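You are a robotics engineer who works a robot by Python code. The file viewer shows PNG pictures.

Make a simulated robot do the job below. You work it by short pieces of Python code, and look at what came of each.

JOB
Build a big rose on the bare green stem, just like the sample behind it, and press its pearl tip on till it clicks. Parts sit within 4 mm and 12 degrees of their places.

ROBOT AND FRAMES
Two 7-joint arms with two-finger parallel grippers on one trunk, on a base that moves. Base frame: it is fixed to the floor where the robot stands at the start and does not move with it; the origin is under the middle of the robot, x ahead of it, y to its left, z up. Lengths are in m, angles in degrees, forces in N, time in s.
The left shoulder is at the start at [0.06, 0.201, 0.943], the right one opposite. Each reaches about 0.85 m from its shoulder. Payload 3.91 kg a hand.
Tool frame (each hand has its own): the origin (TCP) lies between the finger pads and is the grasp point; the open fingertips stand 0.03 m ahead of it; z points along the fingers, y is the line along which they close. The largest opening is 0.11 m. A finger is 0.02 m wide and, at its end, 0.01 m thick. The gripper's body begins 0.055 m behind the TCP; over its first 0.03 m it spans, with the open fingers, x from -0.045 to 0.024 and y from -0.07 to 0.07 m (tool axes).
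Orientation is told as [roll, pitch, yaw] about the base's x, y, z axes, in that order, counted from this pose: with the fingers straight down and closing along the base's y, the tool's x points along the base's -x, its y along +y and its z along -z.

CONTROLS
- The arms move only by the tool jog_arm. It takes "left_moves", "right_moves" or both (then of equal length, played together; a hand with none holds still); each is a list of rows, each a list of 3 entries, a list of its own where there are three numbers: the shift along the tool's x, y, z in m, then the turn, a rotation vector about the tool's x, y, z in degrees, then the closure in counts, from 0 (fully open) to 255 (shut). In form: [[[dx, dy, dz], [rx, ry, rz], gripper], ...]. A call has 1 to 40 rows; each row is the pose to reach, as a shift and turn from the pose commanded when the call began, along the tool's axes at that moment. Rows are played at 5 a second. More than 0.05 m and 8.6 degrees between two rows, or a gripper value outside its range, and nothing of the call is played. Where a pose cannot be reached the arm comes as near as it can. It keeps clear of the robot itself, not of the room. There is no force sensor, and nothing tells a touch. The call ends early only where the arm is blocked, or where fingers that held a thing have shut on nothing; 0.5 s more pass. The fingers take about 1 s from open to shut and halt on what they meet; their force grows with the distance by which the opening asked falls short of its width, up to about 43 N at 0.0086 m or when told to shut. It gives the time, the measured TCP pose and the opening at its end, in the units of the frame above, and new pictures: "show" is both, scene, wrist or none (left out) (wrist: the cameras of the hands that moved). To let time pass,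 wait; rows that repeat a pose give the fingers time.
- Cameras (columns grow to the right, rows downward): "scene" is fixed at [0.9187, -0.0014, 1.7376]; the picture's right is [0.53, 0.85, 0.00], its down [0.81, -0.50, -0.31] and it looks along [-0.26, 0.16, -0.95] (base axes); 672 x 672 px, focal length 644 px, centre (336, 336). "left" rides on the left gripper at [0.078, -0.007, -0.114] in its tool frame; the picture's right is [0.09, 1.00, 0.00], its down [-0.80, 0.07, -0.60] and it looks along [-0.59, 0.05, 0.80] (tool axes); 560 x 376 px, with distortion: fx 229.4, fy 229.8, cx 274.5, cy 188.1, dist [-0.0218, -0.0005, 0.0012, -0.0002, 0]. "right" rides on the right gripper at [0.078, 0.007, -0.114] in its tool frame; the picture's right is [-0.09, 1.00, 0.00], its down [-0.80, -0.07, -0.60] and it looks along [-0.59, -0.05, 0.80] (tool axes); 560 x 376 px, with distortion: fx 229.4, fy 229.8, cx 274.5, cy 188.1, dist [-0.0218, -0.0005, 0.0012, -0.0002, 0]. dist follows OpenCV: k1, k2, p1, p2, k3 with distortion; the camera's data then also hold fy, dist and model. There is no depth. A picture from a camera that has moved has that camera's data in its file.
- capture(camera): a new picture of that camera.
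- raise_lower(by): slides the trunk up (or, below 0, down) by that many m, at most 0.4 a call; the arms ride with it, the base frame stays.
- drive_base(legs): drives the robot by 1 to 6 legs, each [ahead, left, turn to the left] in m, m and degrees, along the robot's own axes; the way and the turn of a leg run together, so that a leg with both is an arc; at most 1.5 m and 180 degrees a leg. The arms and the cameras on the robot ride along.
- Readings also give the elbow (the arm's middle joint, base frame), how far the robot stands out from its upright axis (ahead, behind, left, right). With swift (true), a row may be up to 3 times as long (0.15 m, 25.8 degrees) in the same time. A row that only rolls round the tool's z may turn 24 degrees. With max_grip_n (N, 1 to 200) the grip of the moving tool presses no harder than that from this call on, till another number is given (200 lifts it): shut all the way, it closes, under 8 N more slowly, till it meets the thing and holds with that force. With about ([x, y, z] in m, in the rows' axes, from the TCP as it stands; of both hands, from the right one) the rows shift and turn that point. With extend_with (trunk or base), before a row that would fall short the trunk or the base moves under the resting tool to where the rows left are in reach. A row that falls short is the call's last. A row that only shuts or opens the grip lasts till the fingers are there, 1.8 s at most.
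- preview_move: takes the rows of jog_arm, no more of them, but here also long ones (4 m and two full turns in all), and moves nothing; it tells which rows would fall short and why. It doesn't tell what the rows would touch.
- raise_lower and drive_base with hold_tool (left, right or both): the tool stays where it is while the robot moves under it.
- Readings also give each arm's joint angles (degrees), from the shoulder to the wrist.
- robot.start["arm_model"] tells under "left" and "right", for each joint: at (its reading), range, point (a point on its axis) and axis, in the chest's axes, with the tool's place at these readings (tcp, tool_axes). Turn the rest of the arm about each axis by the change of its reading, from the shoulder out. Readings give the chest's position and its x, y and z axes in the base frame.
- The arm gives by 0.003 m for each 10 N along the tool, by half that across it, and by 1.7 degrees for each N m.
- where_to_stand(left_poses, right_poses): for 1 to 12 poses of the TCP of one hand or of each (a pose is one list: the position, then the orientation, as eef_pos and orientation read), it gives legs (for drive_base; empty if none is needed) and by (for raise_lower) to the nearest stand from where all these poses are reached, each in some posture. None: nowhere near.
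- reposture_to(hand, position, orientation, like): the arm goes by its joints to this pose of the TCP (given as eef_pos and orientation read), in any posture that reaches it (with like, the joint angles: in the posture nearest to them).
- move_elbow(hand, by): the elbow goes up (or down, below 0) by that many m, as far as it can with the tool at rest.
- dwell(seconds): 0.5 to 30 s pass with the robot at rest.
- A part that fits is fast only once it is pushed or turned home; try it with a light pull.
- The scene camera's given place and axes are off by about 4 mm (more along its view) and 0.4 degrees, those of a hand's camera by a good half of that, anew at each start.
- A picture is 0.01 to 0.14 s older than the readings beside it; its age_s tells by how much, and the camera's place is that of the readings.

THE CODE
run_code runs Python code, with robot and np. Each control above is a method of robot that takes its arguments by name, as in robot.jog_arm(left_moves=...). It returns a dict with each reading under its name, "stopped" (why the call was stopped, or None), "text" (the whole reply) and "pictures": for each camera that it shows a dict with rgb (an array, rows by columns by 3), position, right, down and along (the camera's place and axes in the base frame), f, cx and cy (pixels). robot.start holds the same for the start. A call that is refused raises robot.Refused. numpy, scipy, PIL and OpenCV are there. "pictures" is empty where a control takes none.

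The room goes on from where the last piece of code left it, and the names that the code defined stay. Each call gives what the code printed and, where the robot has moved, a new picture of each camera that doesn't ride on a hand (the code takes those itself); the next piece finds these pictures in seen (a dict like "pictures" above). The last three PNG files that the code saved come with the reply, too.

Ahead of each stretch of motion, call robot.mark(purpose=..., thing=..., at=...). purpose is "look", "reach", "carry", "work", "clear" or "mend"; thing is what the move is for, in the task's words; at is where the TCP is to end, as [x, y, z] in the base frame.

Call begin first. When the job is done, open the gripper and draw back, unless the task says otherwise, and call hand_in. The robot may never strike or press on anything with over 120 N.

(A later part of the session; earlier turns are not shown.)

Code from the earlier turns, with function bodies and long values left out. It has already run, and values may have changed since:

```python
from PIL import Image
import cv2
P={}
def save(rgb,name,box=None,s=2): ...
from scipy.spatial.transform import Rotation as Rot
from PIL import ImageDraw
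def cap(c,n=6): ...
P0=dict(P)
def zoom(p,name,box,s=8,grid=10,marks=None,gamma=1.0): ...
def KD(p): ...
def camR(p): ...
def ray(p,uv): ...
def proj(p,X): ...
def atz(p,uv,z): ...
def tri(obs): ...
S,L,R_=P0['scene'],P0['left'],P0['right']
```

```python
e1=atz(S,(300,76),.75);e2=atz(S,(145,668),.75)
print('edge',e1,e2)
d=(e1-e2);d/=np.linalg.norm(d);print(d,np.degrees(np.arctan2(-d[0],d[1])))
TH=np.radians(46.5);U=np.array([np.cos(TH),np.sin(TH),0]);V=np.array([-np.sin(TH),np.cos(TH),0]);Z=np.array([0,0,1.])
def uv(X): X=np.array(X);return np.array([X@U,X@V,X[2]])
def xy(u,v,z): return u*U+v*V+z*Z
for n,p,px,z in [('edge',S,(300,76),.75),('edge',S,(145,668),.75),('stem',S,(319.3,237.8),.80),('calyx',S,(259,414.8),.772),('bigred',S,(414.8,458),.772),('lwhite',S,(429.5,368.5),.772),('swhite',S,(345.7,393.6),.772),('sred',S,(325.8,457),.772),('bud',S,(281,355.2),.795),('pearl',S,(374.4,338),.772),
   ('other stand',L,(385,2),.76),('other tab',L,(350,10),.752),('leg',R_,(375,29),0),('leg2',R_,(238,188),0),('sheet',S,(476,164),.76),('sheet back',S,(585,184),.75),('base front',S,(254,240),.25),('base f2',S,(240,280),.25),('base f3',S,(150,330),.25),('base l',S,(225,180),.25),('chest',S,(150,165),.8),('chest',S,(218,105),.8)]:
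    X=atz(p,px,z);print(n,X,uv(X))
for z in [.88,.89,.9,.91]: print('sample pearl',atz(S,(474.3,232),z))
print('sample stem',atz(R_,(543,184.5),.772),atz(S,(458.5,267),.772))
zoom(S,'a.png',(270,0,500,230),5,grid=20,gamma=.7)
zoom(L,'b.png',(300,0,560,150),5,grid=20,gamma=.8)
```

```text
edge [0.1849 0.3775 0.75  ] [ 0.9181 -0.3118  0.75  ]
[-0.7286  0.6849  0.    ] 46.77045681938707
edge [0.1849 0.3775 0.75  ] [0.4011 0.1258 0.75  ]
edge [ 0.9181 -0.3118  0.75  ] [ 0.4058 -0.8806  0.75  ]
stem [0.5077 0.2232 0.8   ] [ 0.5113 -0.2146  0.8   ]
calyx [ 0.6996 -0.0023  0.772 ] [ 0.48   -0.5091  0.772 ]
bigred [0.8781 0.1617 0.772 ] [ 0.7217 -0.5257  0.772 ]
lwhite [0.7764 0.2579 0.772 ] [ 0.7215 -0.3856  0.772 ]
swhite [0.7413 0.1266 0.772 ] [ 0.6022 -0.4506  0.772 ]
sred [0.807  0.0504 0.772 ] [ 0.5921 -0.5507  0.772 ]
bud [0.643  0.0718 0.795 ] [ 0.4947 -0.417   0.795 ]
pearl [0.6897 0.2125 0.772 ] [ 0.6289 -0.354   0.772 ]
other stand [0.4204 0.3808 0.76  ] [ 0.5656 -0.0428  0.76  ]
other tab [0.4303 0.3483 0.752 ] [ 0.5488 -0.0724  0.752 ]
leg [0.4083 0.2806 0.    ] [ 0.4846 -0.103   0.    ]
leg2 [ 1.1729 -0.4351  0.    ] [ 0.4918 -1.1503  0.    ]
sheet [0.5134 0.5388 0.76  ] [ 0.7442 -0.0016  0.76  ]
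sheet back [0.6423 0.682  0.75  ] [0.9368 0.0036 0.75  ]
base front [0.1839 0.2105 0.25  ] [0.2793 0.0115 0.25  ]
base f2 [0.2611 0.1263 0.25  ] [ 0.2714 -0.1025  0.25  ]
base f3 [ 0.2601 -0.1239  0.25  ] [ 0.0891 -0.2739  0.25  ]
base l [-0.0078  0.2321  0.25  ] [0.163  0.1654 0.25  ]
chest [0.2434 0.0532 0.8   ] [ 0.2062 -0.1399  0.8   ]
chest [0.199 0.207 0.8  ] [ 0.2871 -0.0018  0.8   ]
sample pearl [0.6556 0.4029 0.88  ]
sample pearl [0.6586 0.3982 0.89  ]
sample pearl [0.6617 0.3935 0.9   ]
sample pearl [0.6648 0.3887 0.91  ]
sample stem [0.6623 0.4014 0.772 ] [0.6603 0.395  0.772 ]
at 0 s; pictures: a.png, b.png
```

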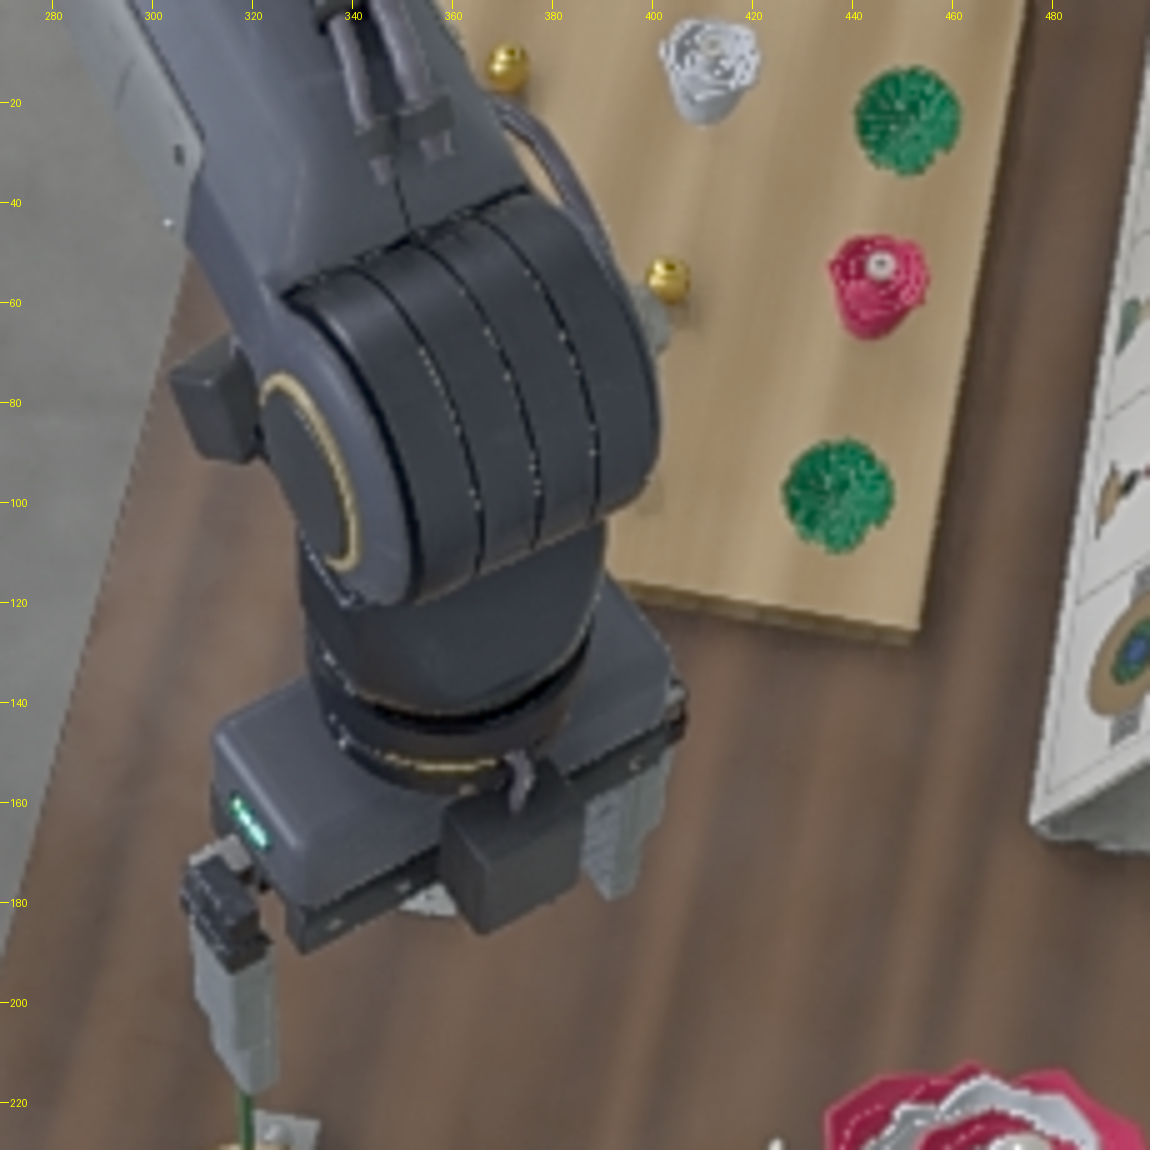

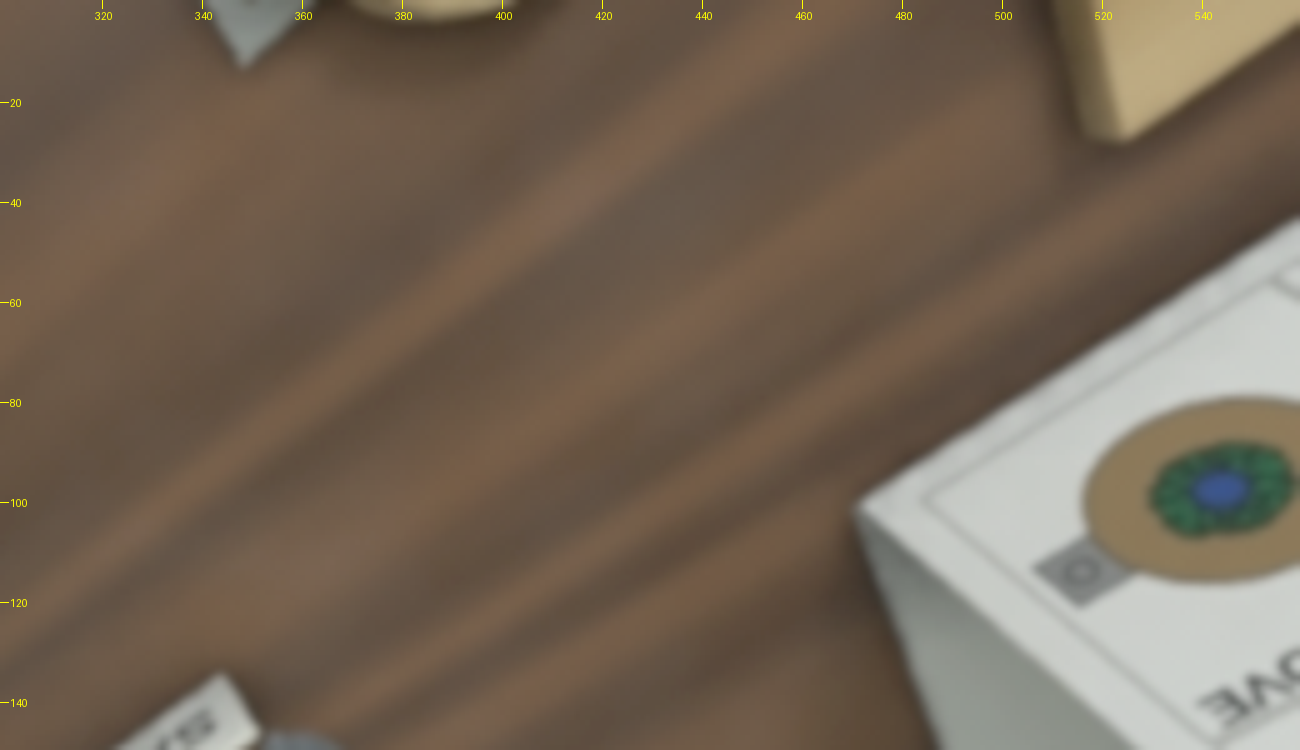

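```python
from scipy.optimize import least_squares
AM=robot.start['arm_model']
def fk(h,q):
    m=AM[h];R=np.eye(3);t=np.zeros(3);pts=[]
    for i in range(7):
        a=np.array(m['axis'][i]);a/=np.linalg.norm(a);p=np.array(m['point'][i])
        pts.append(R@p+t)
        Ri=Rot.from_rotvec(a*np.radians(q[i]-m['at'][i])).as_matrix()
        t=t+R@(p-Ri@p);R=R@Ri
    return R@np.array(m['tcp'])+t,R@np.array(m['tool_axes']).T,pts
R0=np.diag([-1.,1,-1])
def rpy2R(o): return Rot.from_euler('xyz',o,degrees=True).as_matrix()@R0
def R2rpy(R): return Rot.from_matrix(R@R0).as_euler('xyz',degrees=True)
def Rz(a): return Rot.from_euler('z',a,degrees=True).as_matrix()
def ik(h,p,R,q0,w=0.0003):
    rg=np.array(AM[h]['range'])
    def f(q):
        t,M,_=fk(h,q);return np.r_[(t-p)*10,Rot.from_matrix(M@R.T).as_rotvec(),w*(q-q0)]
    s=least_squares(f,np.clip(q0,rg[:,0]+1,rg[:,1]-1),bounds=(rg[:,0],rg[:,1]))
    return s.x.round(0),round(np.linalg.norm(s.fun[:6]),3)
ru,rv=0.07,-0.38
ch=np.array([ru+.005,rv,.943])
qr=np.array(AM['right']['at']);ql=np.array(AM['left']['at'])
for yaw in [90,135,180,-135,-90]:
    print('yaw',yaw)
    for n,p in [('calyx',(.48,-.509,.80)),('lw',(.72,-.386,.82)),('sr',(.592,-.55,.82)),('stem hi',(.511,-.215,.95)),('stem lo',(.511,-.215,.83))]:
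        q0=qr.copy();q0[6]=np.clip(26-yaw,-170,170)
        R=rpy2R([0,30,yaw])
        print('  ',n,*ik('right',np.array(p)-ch,R,q0))
print(rpy2R([0,30,0]))
print('observer')
for los,az,dist in [(-45,0,.24),(-45,25,.23),(-45,-25,.23),(-30,-30,.22),(-55,-25,.22)]:
    yaw=los+az
    R=rpy2R([0,-68,yaw])
    cam=np.array([.511,-.215,.87])-dist*np.array([np.cos(np.radians(los)),np.sin(np.radians(los)),0])
    tcp=cam-R@np.array([.078,-.007,-.114])
    best=[]
    for k in range(6):
        q0=ql+np.random.randn(7)*np.array([10,10,10,10,60,30,60])*(k>0)
        q,e=ik('left',tcp-ch,R,q0); best.append((e,tuple(q)))
    print(los,az,cam,tcp,tcp+.03*R[:,2]); 
    for e,q in best[:4]: print('    ',e,np.array(q),fk('left',q)[2][3]+ch)
```

```text
yaw 90
   calyx [-35.  45. -11. 106. -42.  63. -33.] 0.0
   lw [-27.  93. -14.   2. -31. 104. -68.] 0.048
   sr [-25.  50. -12.  85. -41.  69. -51.] 0.0
   stem hi [-55.  75.  -9.  29. -23. 115. -43.] 0.002
   stem lo [-53.  79.  -6.  43. -24.  99. -35.] 0.001
yaw 135
   calyx [-36.  36.  -9. 123. -68.  45. -50.] 0.001
   lw [-33.  70. -13.  53. -38.  64. -91.] 0.0
   sr [-29.  40. -16. 103. -57.  42. -76.] 0.001
   stem hi [-61.  60.  -7.  59. -34.  86. -73.] 0.0
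   stem lo [-60.  68.  -9.  68. -34.  71. -65.] 0.0
yaw 180
   calyx [  -5.   28.   15.  133. -101.   33.  -74.] 0.003
   lw [ -30.   58.  -13.   72.  -33.   34. -135.] 0.001
   sr [ -31.   34.  -30.  112.  -33.   11. -145.] 0.001
   stem hi [ -60.   46.   -6.   81.  -38.   57. -107.] 0.001
   stem lo [ -64.   57.  -16.   89.  -37.   38. -100.] 0.001
yaw -135
   calyx [  5.  24.   8. 130. -19.   6. 152.] 0.001
   lw [-11.  56.   6.  70. -14.  34. 156.] 0.0
   sr [ 13.  31.  13. 106.  -9.  23. 136.] 0.001
   stem hi [-68.  42. -30.  89.   9.  37. 172.] 0.001
   stem lo [-59.  51. -21.  98.   8.  17. 172.] 0.001
yaw -90
   calyx [ 12.  30.  12. 115.   7.  36.  82.] 0.001
   lw [ -6.  66.  12.  47.  -1.  66. 101.] 0.0
   sr [12. 39.  9. 88.  5. 54. 82.] 0.001
   stem hi [-33.  43.  11.  80.   1.  51. 130.] 0.0
   stem lo [-28.  52.  12.  89.  -2.  34. 126.] 0.0
[[-0.866  0.    -0.5  ]
 [ 0.     1.     0.   ]
 [ 0.5    0.    -0.866]]
observer
-45 0 [ 0.3413 -0.0453  0.87  ] [ 0.4416 -0.1357  0.8996] [ 0.4613 -0.1554  0.8884]
     0.002 [  21.    7.  -22.  135.   75.   59. -151.] [ 0.1711 -0.05    1.2536]
     0.002 [  15.    7.  -28.  135.   75.   60. -151.] [ 0.1725 -0.0538  1.255 ]
     0.003 [  16.    7.  -27.  135.   75.   60. -151.] [ 0.1723 -0.0532  1.2548]
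     0.002 [  23.    7.  -20.  135.   75.   59. -151.] [ 0.1706 -0.0487  1.2531]
-45 25 [ 0.3484 -0.0524  0.87  ] [ 0.4775 -0.0919  0.8996] [ 0.5037 -0.1014  0.8884]
     0.003 [   8.    6.  -32.  139.  106.   48. -161.] [ 0.1677 -0.059   1.2576]
     0.002 [ 28.   5. -10. 139. -73. -45.  18.] [ 0.1587 -0.0504  1.2551]
     0.001 [ 18.   5. -21. 139. -74. -47.  19.] [ 0.1607 -0.0549  1.2567]
     0.003 [   1.    7.  -40.  139.  106.   49. -160.] [ 0.1739 -0.0632  1.2584]
-45 -25 [ 0.3484 -0.0524  0.87  ] [ 0.4011 -0.1768  0.8996] [ 0.4106 -0.2029  0.8884]
     0.002 [  26.   10.  -13.  130.   55.   69. -148.] [ 0.1854 -0.0406  1.2474]
     0.002 [  19.   11.  -20.  130.   55.   70. -149.] [ 0.1937 -0.0454  1.248 ]
     0.002 [  25.   10.  -14.  130.   55.   69. -148.] [ 0.1859 -0.0415  1.2477]
     0.001 [  23.   10.  -17.  130.   55.   69. -148.] [ 0.1867 -0.0432  1.2484]
-30 -30 [ 0.3205 -0.105   0.87  ] [ 0.394  -0.2183  0.8996] [ 0.4079 -0.2424  0.8884]
     0.002 [  15.    5.  -18.  142.   70.   58. -153.] [ 0.1611 -0.0563  1.2572]
     0.003 [  18.    5.  -15.  142.   70.   57. -153.] [ 0.1607 -0.0549  1.2567]
     0.002 [   8.    5.  -26.  142.   70.   58. -153.] [ 0.1618 -0.0596  1.2584]
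     0.001 [  19.    5.  -14.  142.   70.   57. -153.] [ 0.1605 -0.0544  1.2565]
-55 -25 [ 0.3848 -0.0348  0.87  ] [ 0.4151 -0.1664  0.8996] [ 0.42   -0.1938  0.8884]
     0.001 [  33.   16.   -3.  121.   46.   74. -144.] [ 0.2108 -0.0198  1.2314]
     0.001 [ 86.  97. 117. 121. -51.  80. -42.] [0.1569 0.1214 0.7901]
     0.001 [  25.   16.  -11.  121.   48.   76. -145.] [ 0.2171 -0.0305  1.2353]
     0.001 [  17.   17.  -22.  121.   49.   78. -147.] [ 0.2272 -0.0409  1.2373]
at 0 s; pictures: none, as the robot has not moved
```

```python
robot.mark(purpose='reach',thing='green calyx',at=xy(.49,-.52,1.115).tolist())
r=robot.raise_lower(by=0.08);print(r['stopped'],r['left_eef_pos'])
D=xy(.07,-.385,0);th=46.5
b=Rz(-th/2)@D*(np.radians(th/2)/np.sin(np.radians(th/2)))
r=robot.drive_base(legs=[[float(b[0]),float(b[1]),th]]);print(r['text'])
last=r
P1={c:cap(c,6) for c in ['scene','left','right']}
print(uv(r['left_eef_pos']),uv(r['right_eef_pos']))
zoom(P1['left'],'l.png',(0,0,560,240),2.5,grid=20);zoom(P1['right'],'r.png',(180,0,480,230),4.5,grid=20)
```

```text
None [0.5252, 0.2757, 1.0282]
time_s: 4.4
left_eef_pos: [0.4854, 0.3586, 1.0291]
left_orientation: [-0.1, 0.1, 46.9]
left_gripper_width: 0.1098
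left_joint angles: [-4.9, 28.3, -6.9, 75.3, -17.2, 76.7, 2.8]
left_elbow: [0.2675, 0.1483, 1.3045]
right_eef_pos: [0.7232, -0.0029, 1.114]
right_orientation: [0.0, 0.0, 46.9]
right_gripper_width: 0.1099
right_joint angles: [-24.5, 15.1, -1.2, 87.5, -18.1, 85.9, 25.9]
right_elbow: [0.6262, -0.3, 1.341]
trunk travel left (down, up): [-0.467, 0.123]
robot x, y, heading: [0.3274, -0.2134, 46.9]
stands out: [0.57, 0.287, 0.352, 0.351]
chest position: [0.3309, -0.2117, 1.023]
chest axes: [[0.6829, 0.7305, -0.002], [-0.7305, 0.6829, -0.0001], [0.0013, 0.0016, 1.0]]
[ 0.5942 -0.1053  1.0291] [ 0.4957 -0.5266  1.114 ]
at 4 s; pictures: scene, l.png, r.png
```

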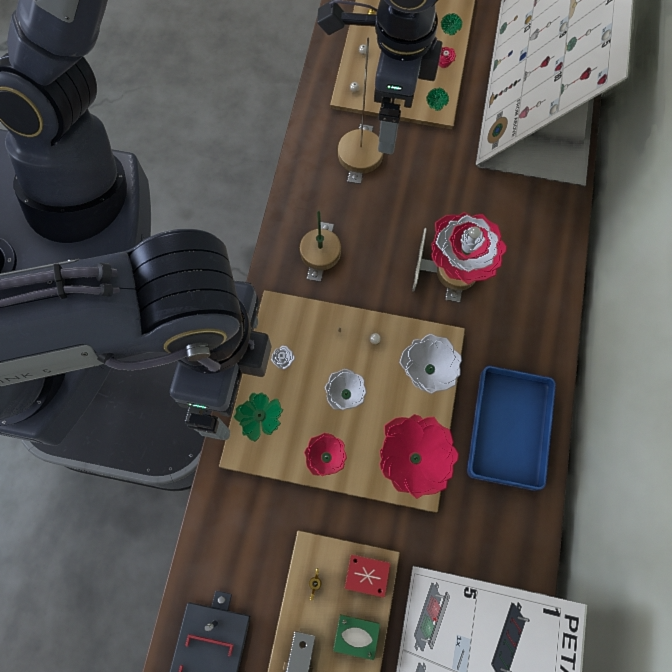

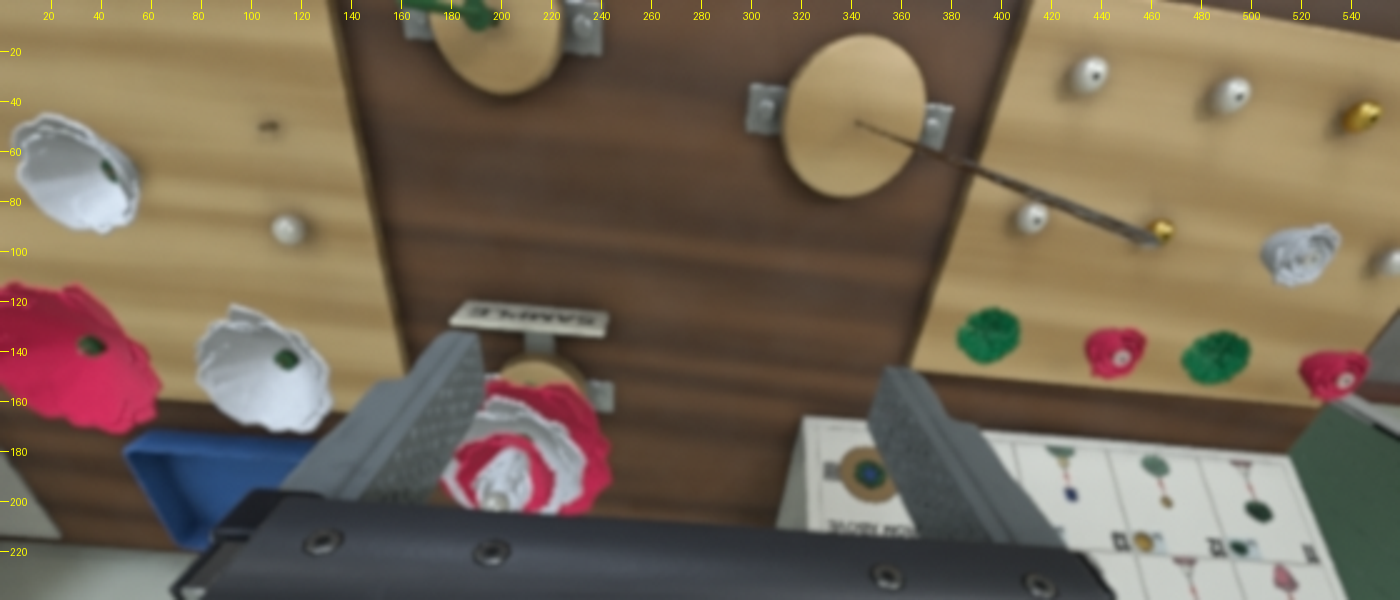

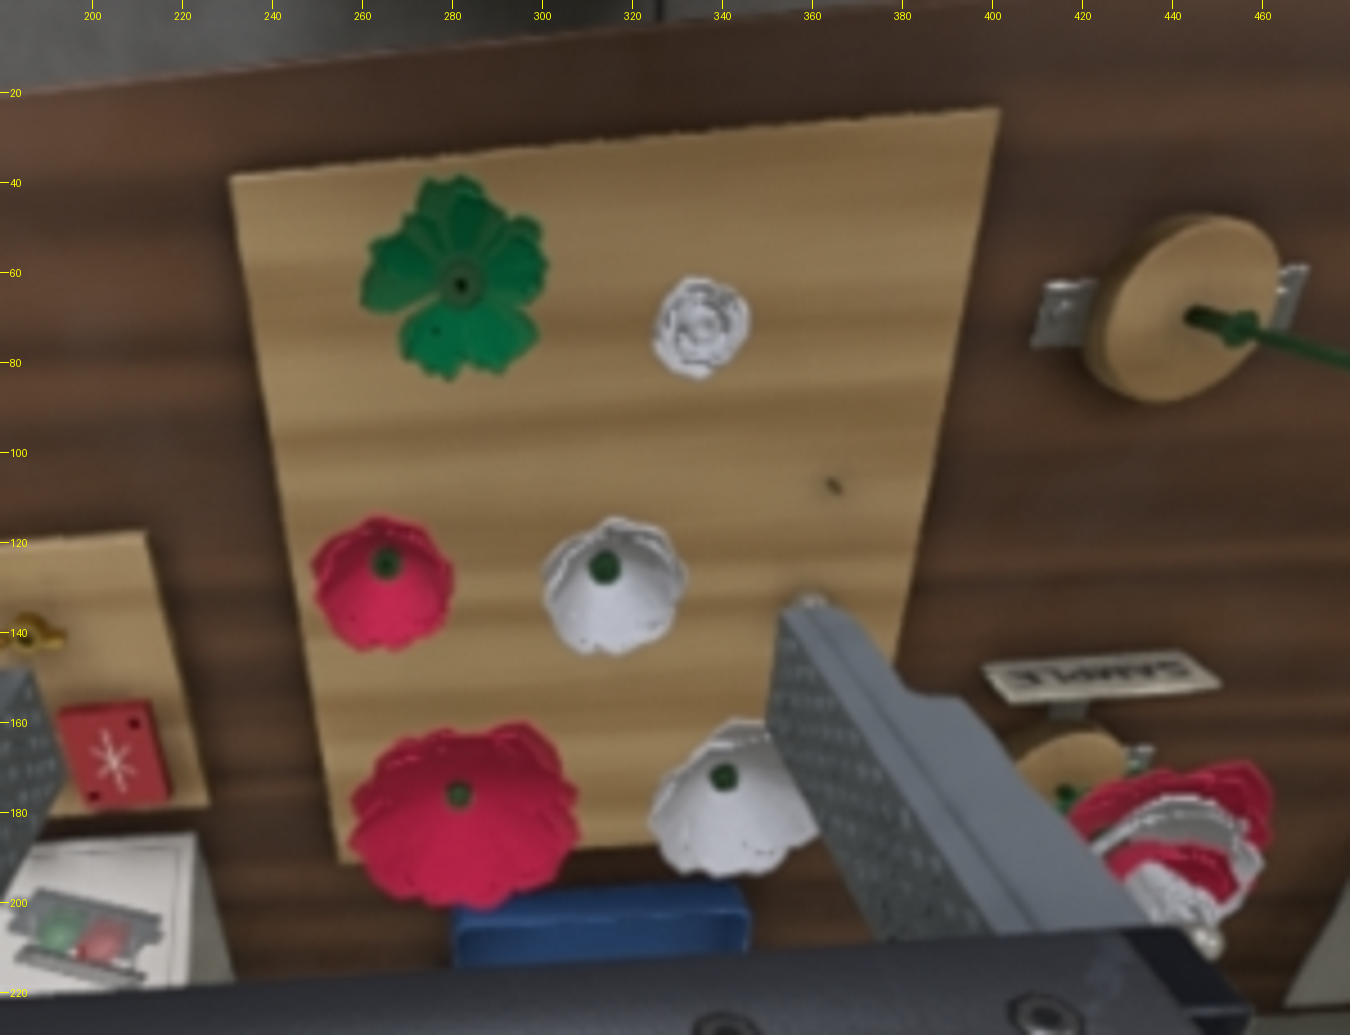

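```python
S1,L1,R1=P1['scene'],P1['left'],P1['right']
def tv(obs):
    X,e=tri(obs);return uv(X),[float(x) for x in e]
print('wire top',tv([(S1,(366.5,38)),(L1,(461,96))]))
print('wire base',tv([(S1,(361,149)),(L1,(342,48))]))
print('calyx hole',tv([(S1,(259,414.8)),(R1,(282,62.8)),(L,(96.3,193))]))
print('bigred hub',tv([(S1,(414.8,458)),(R1,(281.4,176)),(L1,(36.5,137.5))]))
print('lw hub',tv([(S1,(429.5,368.5)),(R1,(340.3,172)),(L1,(114.5,143))]))
print('sr hub',tv([(S1,(325.8,457)),(R1,(265.2,124.6))]))
print('sample pearl',tv([(S1,(474.3,232)),(R1,(447.5,208.7)),(L1,(198,199.5))]))
a=zoom(S1,None,(295,200,345,285),10);b=zoom(R1,None,(420,40,520,125),10)
def hcat(ims,name):
    W=sum(i.width for i in ims);H=max(i.height for i in ims);o=Image.new('RGB',(W,H));x=0
    for i in ims:o.paste(i,(x,0));x+=i.width
    if name:o.save(name)
    return o
hcat([a,b],'a.png')
zoom(R1,'b.png',(240,105,370,210),10)
zoom(L1,'c.png',(0,35,145,185),8)
```

```text
wire top (array([ 0.5396, -0.0126,  1.0196]), [1.4, 1.4])
wire base (array([ 0.5408, -0.0141,  0.7621]), [1.6, 1.6])
calyx hole (array([ 0.4795, -0.5093,  0.7694]), [0.7, 0.9, 0.5])
bigred hub (array([ 0.7229, -0.5253,  0.7649]), [0.8, 1.8, 1.2])
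lw hub (array([ 0.7221, -0.3844,  0.7658]), [0.5, 1.5, 1.5])
sr hub (array([ 0.5917, -0.5512,  0.7703]), [0.8, 0.8])
sample pearl (array([ 0.7399, -0.2029,  0.8903]), [2.5, 4.5, 5.6])
at 4 s; pictures: a.png, b.png, c.png
```

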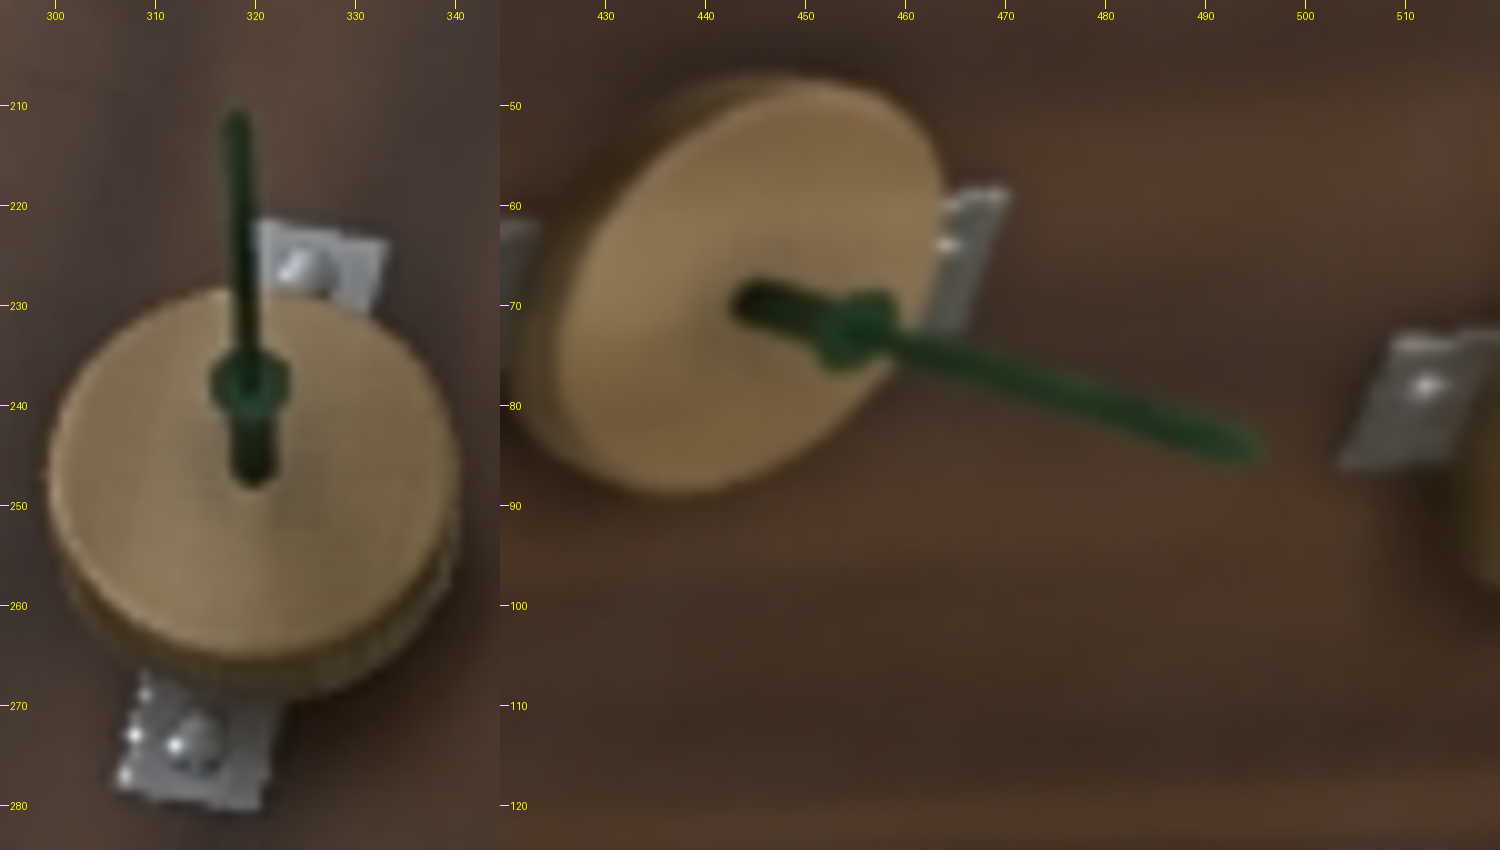

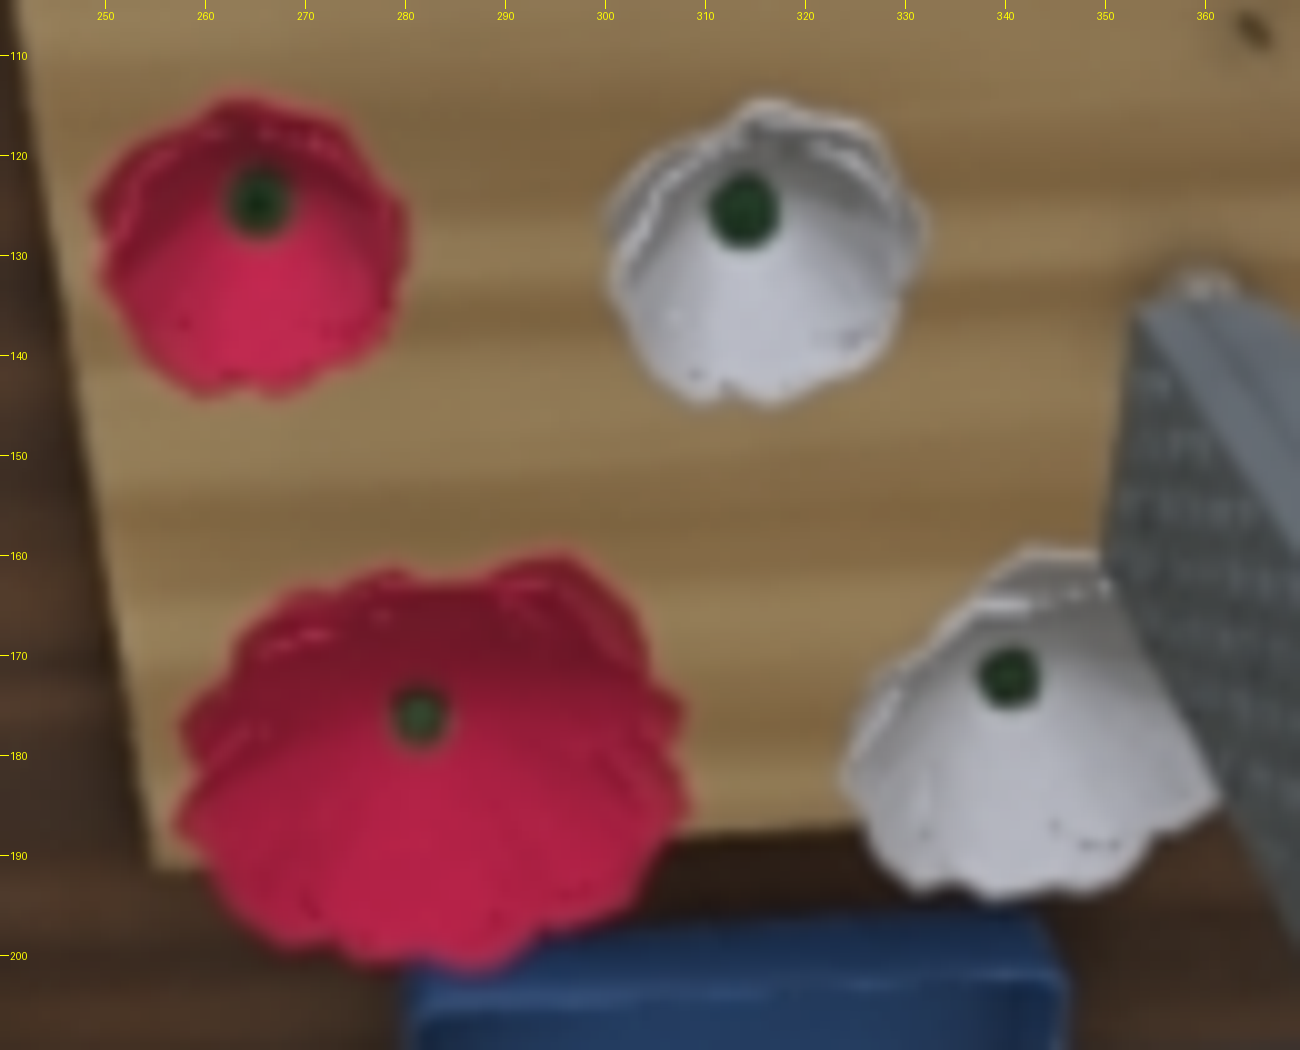

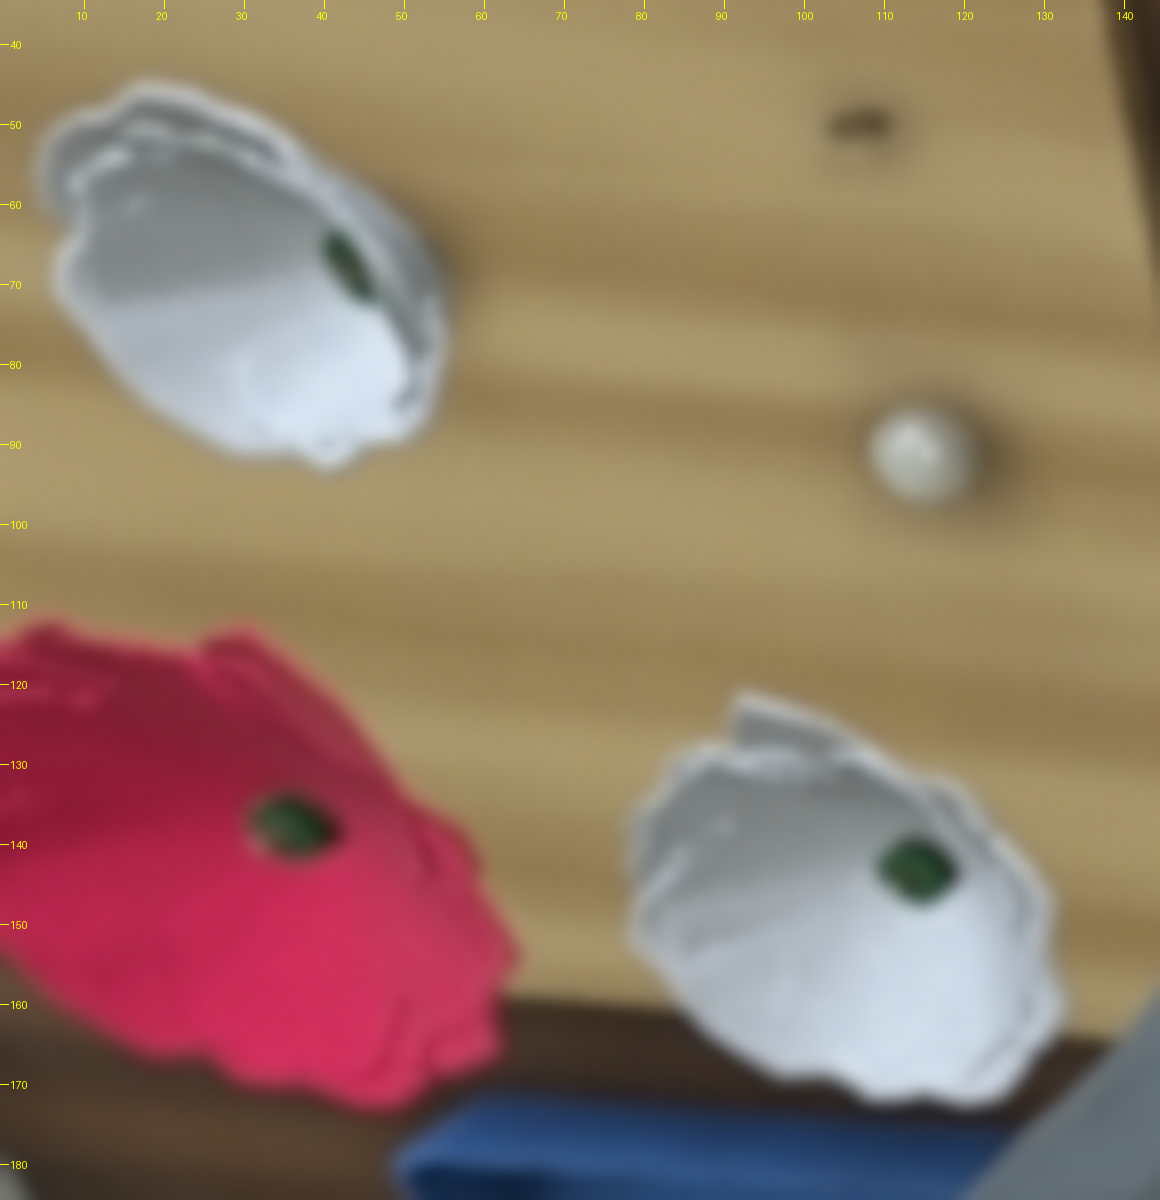

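```python
from scipy.spatial.transform import Slerp
from scipy.interpolate import CubicSpline, PchipInterpolator
print('tip',tv([(S1,(318.1,211.7)),(R1,(494,84.2)),(L,(207.8,106.5))]))
def pose(h,r=None):
    r=r or last
    return np.array(r[h+'_eef_pos']),rpy2R(r[h+'_orientation'])
HE={}
for h in ['left','right']:
    p,R=pose(h);HE[h]=(R.T@(P1[h]['position']-p),R.T@camR(P1[h]))
    print(HE[h])
def simcam(h,p,R):
    c=dict(P1[h]);M=R@HE[h][1];c.update(position=p+R@HE[h][0],right=M[:,0],down=M[:,1],along=M[:,2]);return c
def TR(roll,pitch,yaw): return rpy2R([roll,pitch,yaw+46.5])
def rows_for(h,wps,g0,step=.035,astep=7.5,start=None,ease=True):
    """wps: list of (pos,R,grip); smooth path through them"""
    p0,Rs=start or pose(h)
    ps=[p0]+[np.array(w[0]) for w in wps];Rl=[Rs]+[w[1] for w in wps];gs=[g0]+[w[2] for w in wps]
    t=[0]
    for i in range(1,len(ps)):
        st=wps[i-1][3] if len(wps[i-1])>3 else step
        t.append(t[-1]+max(np.linalg.norm(ps[i]-ps[i-1])/st,np.degrees(Rot.from_matrix(Rl[i]@Rl[i-1].T).magnitude())/astep,.5))
    t=np.array(t);sl=Slerp(t,Rot.from_matrix(Rl))
    sp=PchipInterpolator(t,np.array([uv(p) for p in ps]))
    n=max(1,int(np.ceil(t[-1])))
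    while True:
        w=np.ones(n)
        if ease and n>=4: w[0]=.5;w[-1]=.4;w[-2]=.8
        ts=np.minimum(np.cumsum(w)/w.sum()*t[-1],t[-1])
        PP=[xy(*sp(s)) for s in ts];RR=[sl(s).as_matrix() for s in ts]
        dp=max(np.linalg.norm(a-b) for a,b in zip([p0]+PP,PP));da=max(np.degrees(Rot.from_matrix(a@b.T).magnitude()) for a,b in zip([Rs]+RR,RR))
        if dp<.049 and da<8.4:break
        n+=1
    return [[(Rs.T@(p-p0)).tolist(),Rot.from_matrix(Rs.T@R).as_rotvec(degrees=True).tolist(),int(round(np.interp(s,t,gs)))] for p,R,s in zip(PP,RR,ts)]
STEM=xy(.511,-.215,0)
los,az,dist=-47,27,.215
RL=TR(0,-68,los+az)
camL=xy(.511-dist*np.cos(np.radians(los)),-.215-dist*np.sin(np.radians(los)),.882)
pL=camL-RL@HE['left'][0]
print(uv(camL),uv(pL),uv(pL+.03*RL[:,2]))
c=simcam('left',pL,RL)
print(proj(c,[STEM+Z*z for z in [.77,.8,.885,.93,.95]]),proj(c,[xy(.74,-.205,z) for z in [.8,.9]]))
p0,Rl0=pose('left')
mid=Slerp([0,1],Rot.from_matrix([Rl0,RL]))(.65).as_matrix()
rowsL=rows_for('left',[(xy(.50,-.125,.985),mid,255),(pL,RL,255)],0,astep=6)
print(len(rowsL));print(robot.preview_move(left_moves=rowsL)['text'])
```

```text
tip (array([ 0.5106, -0.2138,  0.8866]), [1.7, 1.3, 1.8])
(array([ 0.0767, -0.0087, -0.1133]), array([[ 0.0882, -0.8014, -0.5916],
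       [ 0.9961,  0.0696,  0.0543],
       [-0.0024, -0.5941,  0.8044]]))
(array([ 0.078 ,  0.0087, -0.1165]), array([[-0.0864, -0.802 , -0.591 ],
       [ 0.9963, -0.0692, -0.0517],
       [ 0.0005, -0.5932,  0.805 ]]))
[ 0.3644 -0.0578  0.882 ] [ 0.493  -0.0953  0.9107] [ 0.5192 -0.1048  0.8995]
[[136.7634 -48.2177]
 [138.2637   0.6339]
 [143.4818 122.8583]
 [146.4183 178.1288]
 [147.7169 200.7755]] [[263.7278  76.3184]
 [259.66   138.9777]]
12
every row is in reach
at 4 s; pictures: scene
```

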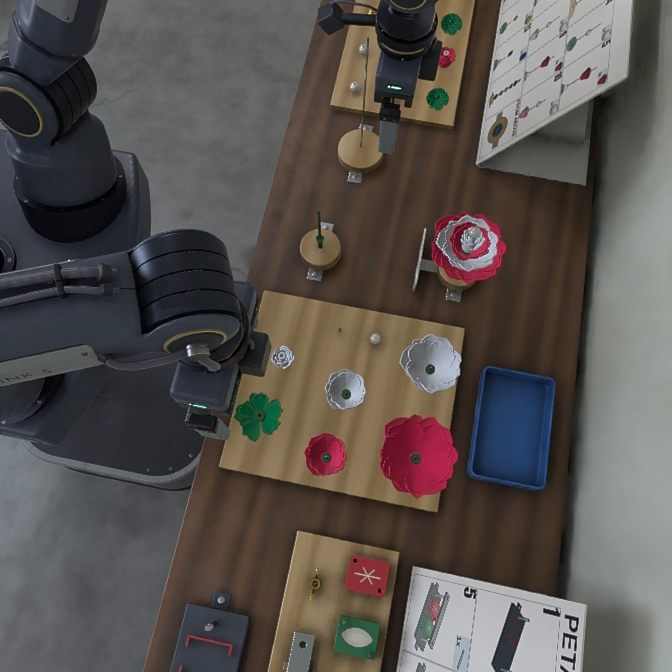

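```python
last=robot.capture(camera='left');print(last['text'])
for h in ['left','right']:
    p,R=pose(h);HE[h]=(R.T@(P1[h]['position']-p),R.T@camR(P1[h]));print(HE[h][0])
dist=.22
camL=xy(.511-dist*np.cos(np.radians(los)),-.215-dist*np.sin(np.radians(los)),.877)
pL=camL-RL@HE['left'][0]
rowsL=rows_for('left',[(xy(.50,-.125,.985),mid,255),(pL,RL,255)],0,astep=6)
robot.mark(purpose='look',thing='bare green stem and sample rose',at=pL.tolist())
last=robot.jog_arm(left_moves=rowsL);print(last['text']);print(pL,R2rpy(RL))
L2=cap('left',8);last=robot.capture(camera='left');print(last['left_eef_pos'],last['right_eef_pos'])
save(L2['rgb'][::-1,::-1][140:],'l.png',None,2.6)
save(L2['rgb'][0:160,90:310][::-1,::-1],'l2.png',None,6.5)
```

```text
taken
Traceback (most recent call last):
  File "code10", line 4, in <module>
    p,R=pose(h);HE[h]=(R.T@(P1[h]['position']-p),R.T@camR(P1[h]));print(HE[h][0])
        ~~~~^^^
  File "code9", line 7, in pose
    return np.array(r[h+'_eef_pos']),rpy2R(r[h+'_orientation'])
                    ~^^^^^^^^^^^^^^
KeyError: 'left_eef_pos'
at 4 s; pictures: none, as the robot has not moved
```

```python
last=r
HE['left']=(np.array([.078,-.007,-.114]),HE['left'][1])
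dist=.22
camL=xy(.511-dist*np.cos(np.radians(los)),-.215-dist*np.sin(np.radians(los)),.877)
pL=camL-RL@HE['left'][0]
rowsL=rows_for('left',[(xy(.50,-.125,.985),mid,255),(pL,RL,255)],0,astep=6)
robot.mark(purpose='look',thing='bare green stem and sample rose',at=pL.tolist())
last=robot.jog_arm(left_moves=rowsL);print(last['text']);print(pL,R2rpy(RL))
L2=cap('left',8);R2=cap('right',2)
for h,c in [('left',L2),('right',R2)]:
    p,R=pose(h);print(R.T@(c['position']-p),c['position'])
print(R1['position'])
save(L2['rgb'][::-1,::-1][140:],'l.png',None,2.6)
save(L2['rgb'][0:160,90:310][::-1,::-1],'l2.png',None,6.5)
```

```text
time_s: 9.9
left_eef_pos: [0.4053, 0.2918, 0.9069]
left_orientation: [0.3, -67.6, 26.1]
left_gripper_width: 0.0
left_joint angles: [98.7, 51.8, 72.3, 136.8, -17.4, -15.6, -67.9]
left_elbow: [-0.0372, 0.1556, 1.1293]
right_eef_pos: [0.7217, -0.0037, 1.1139]
right_orientation: [0.0, 0.0, 46.9]
right_gripper_width: 0.1099
right_joint angles: [-24.4, 15.2, -1.2, 87.3, -18.1, 85.9, 25.8]
right_elbow: [0.6262, -0.3, 1.341]
left joints allow a turn about the tool's z of: [160.0, -350.0]
trunk travel left (down, up): [-0.467, 0.123]
robot x, y, heading: [0.3273, -0.2135, 46.9]
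stands out: [0.472, 0.287, 0.597, 0.35]
chest position: [0.3294, -0.2118, 1.0226]
chest axes: [[0.683, 0.7304, -0.0011], [-0.7304, 0.683, -0.0008], [0.0002, 0.0013, 1.0]]
[0.4053 0.2911 0.9066] [ -0.  -68.   26.5]
[ 0.0787 -0.0075 -0.1145] [0.2869 0.2248 0.8778]
[ 0.0754  0.0072 -0.1138] [ 0.6649 -0.0538  1.2277]
[ 0.6636 -0.0539  1.2305]
at 10 s; pictures: scene, l.png, l2.png
```

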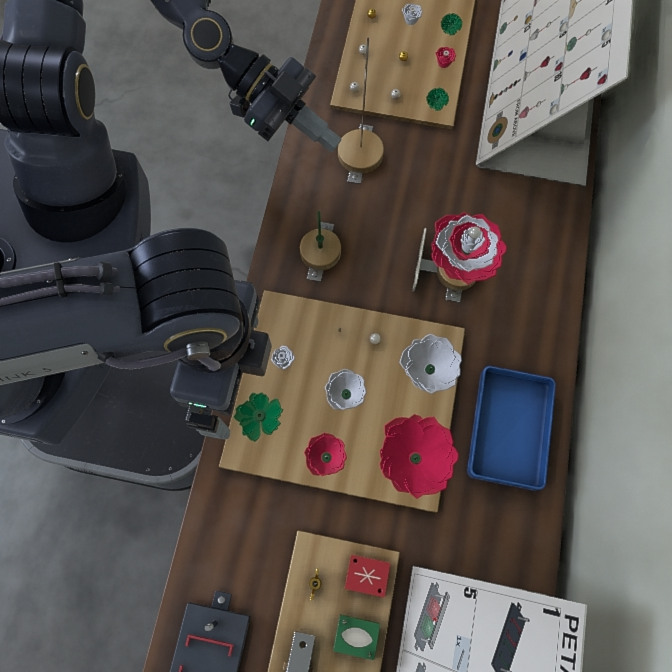

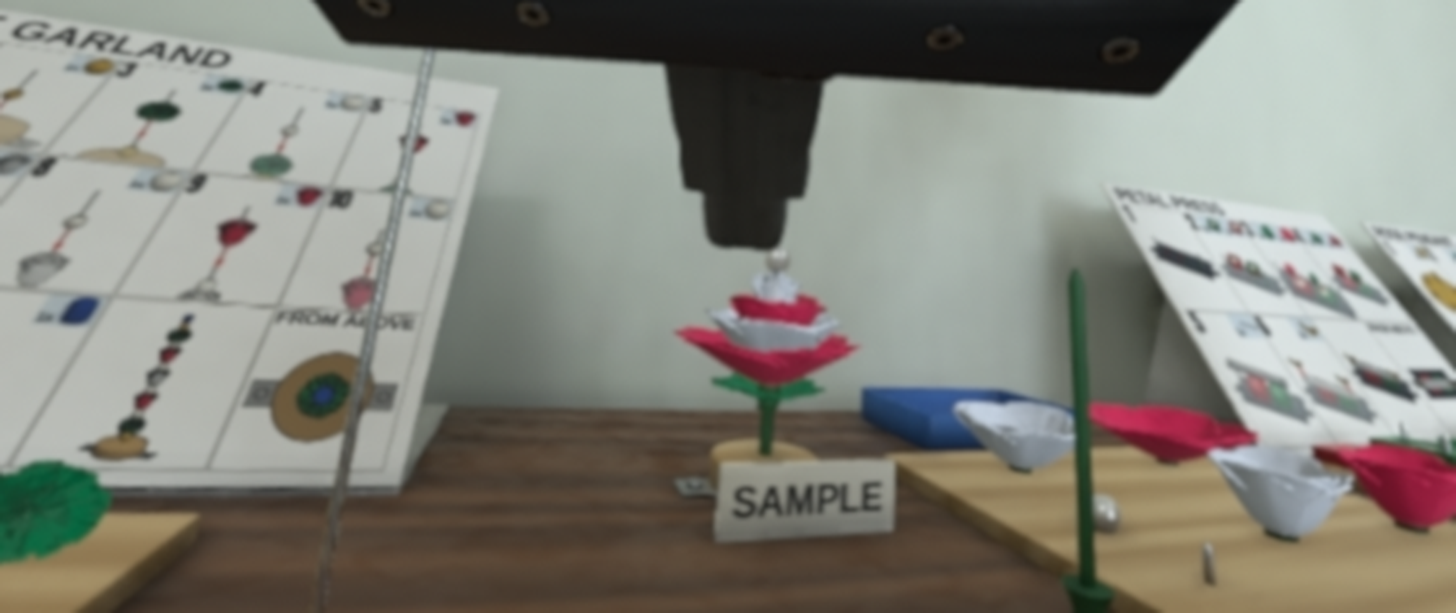

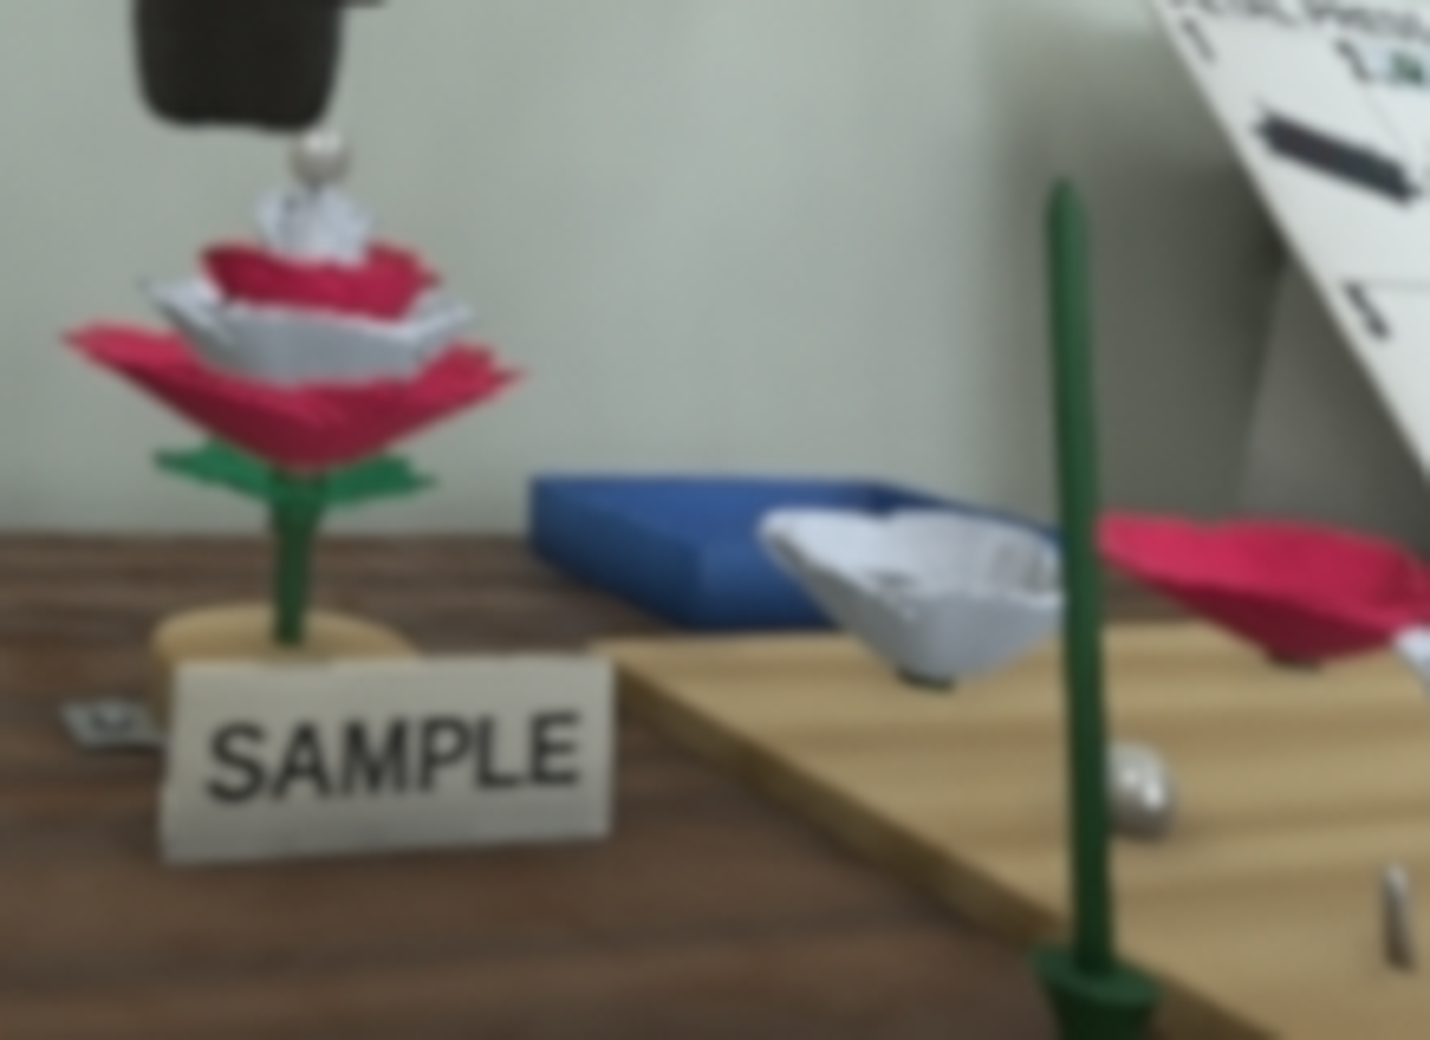

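```python
def side(p,C,z0,z1,w=.07,s=8,name=None,gamma=1,lines=True):
    """view on the vertical plane through C, facing the camera; s px per mm"""
    d=np.array(C)-p['position'];d[2]=0;d/=np.linalg.norm(d);e=np.array([d[1],-d[0],0])
    a=np.arange(-w,w,.001/s);z=np.arange(z1,z0,-.001/s)
    A,Zz=np.meshgrid(a,z);X=np.array([C[0],C[1],0])+A[...,None]*e+Zz[...,None]*Z
    m=fproj(p,X).astype(np.float32)
    im=cv2.remap(p['rgb'],m[...,0],m[...,1],cv2.INTER_CUBIC)
    im=Image.fromarray((255*(im/255.)**gamma).astype(np.uint8));dr=ImageDraw.Draw(im)
    st=10 if s<12 else 5
    for k in range(int(np.ceil(z0*1000/st)),int(z1*1000/st)+1):
        Y=(z1*1000-k*st)*s;dr.line([(0,Y),(10,Y)],fill=(255,255,0));dr.text((12,Y-5),str(k*st),fill=(255,255,0))
        if lines: dr.line([(w*1000*s,Y-3),(w*1000*s,Y+3)],fill=(0,255,255));dr.line([(w*1000*s-3,Y),(w*1000*s+3,Y)],fill=(0,255,255))
    for k in range(-int(w*1000/st),int(w*1000/st)+1):
        Xx=(w*1000+k*st)*s;dr.line([(Xx,0),(Xx,10)],fill=(255,255,0));dr.text((Xx-6,12),str(k*st),fill=(255,255,0))
    if name:im.save(name)
    return im
def fproj(p,X):
    K,D=KD(p);Xc=(X-np.array(p['position']))@camR(p)
    x=Xc[...,0]/Xc[...,2];y=Xc[...,1]/Xc[...,2];r2=x*x+y*y
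    f=1+D[0]*r2+D[1]*r2*r2
    xd=x*f+2*D[2]*x*y+D[3]*(r2+2*x*x);yd=y*f+D[2]*(r2+2*y*y)+2*D[3]*x*y
    return np.stack([K[0,0]*xd+K[0,2],K[1,1]*yd+K[1,2]],-1)
def top(p,C,z,w=.07,s=5,name=None,gamma=1,circ=()):
    """view on a level plane; +u is up, +v is left"""
    a=np.arange(w,-w,-.001/s);B,A=np.meshgrid(a,a)
    X=np.array([C[0],C[1],z])+A[...,None]*U+B[...,None]*V
    m=fproj(p,X).astype(np.float32)
    im=cv2.remap(p['rgb'],m[...,0],m[...,1],cv2.INTER_CUBIC)
    im=Image.fromarray((255*(im/255.)**gamma).astype(np.uint8));dr=ImageDraw.Draw(im);c=w*1000*s
    st=10 if s<12 else 5
    for k in range(-int(w*1000/st),int(w*1000/st)+1):
        t=c-k*st*s
        dr.line([(0,t),(10,t)],fill=(255,255,0));dr.text((12,t-5),str(k*st),fill=(255,255,0))
        dr.line([(t,0),(t,10)],fill=(255,255,0));dr.text((t-6,12),str(k*st),fill=(255,255,0))
    dr.line([(c-4,c),(c+4,c)],fill=(0,255,255));dr.line([(c,c-4),(c,c+4)],fill=(0,255,255))
    for r_ in circ:
        for a0 in range(0,360,30): dr.arc([c-r_*s,c-r_*s,c+r_*s,c+r_*s],a0-6,a0+6,fill=(0,255,255))
    if name:im.save(name)
    return im
SAMP=xy(.740,-.205,0);CAL=xy(.4797,-.5093,0);BR=xy(.7225,-.5255,0);LW=xy(.722,-.385,0);SR=xy(.592,-.551,0);BUD=xy(.4947,-.417,0);PE=xy(.6285,-.3535,0);SW=xy(.6022,-.4506,0)
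side(L2,SAMP,.76,.91,.075,9,'a.png')
hcat([side(L2,LW,.745,.82,.055,4.5),side(L2,BR,.745,.82,.07,4.5),side(L2,SR,.745,.82,.04,4.5),side(L2,SW,.745,.82,.04,4.5)],'b.png')
def vcat(ims,name):
    W=max(i.width for i in ims);H=sum(i.height for i in ims);o=Image.new('RGB',(W,H));y=0
    for i in ims:o.paste(i,(0,y));y+=i.height
    if name:o.save(name)
    return o
vcat([hcat([top(S,BR,.793,.07,5.5,circ=[55]),top(S,LW,.797,.07,5.5,circ=[40])],None),hcat([top(S,CAL,.771,.05,5.5,circ=[9,35]),top(S,SR,.797,.045,5.5,circ=[30]),top(S,BUD,.79,.03,5.5,circ=[17])],None)],'c.png')
```

```text
at 10 s; pictures: a.png, b.png, c.png
```

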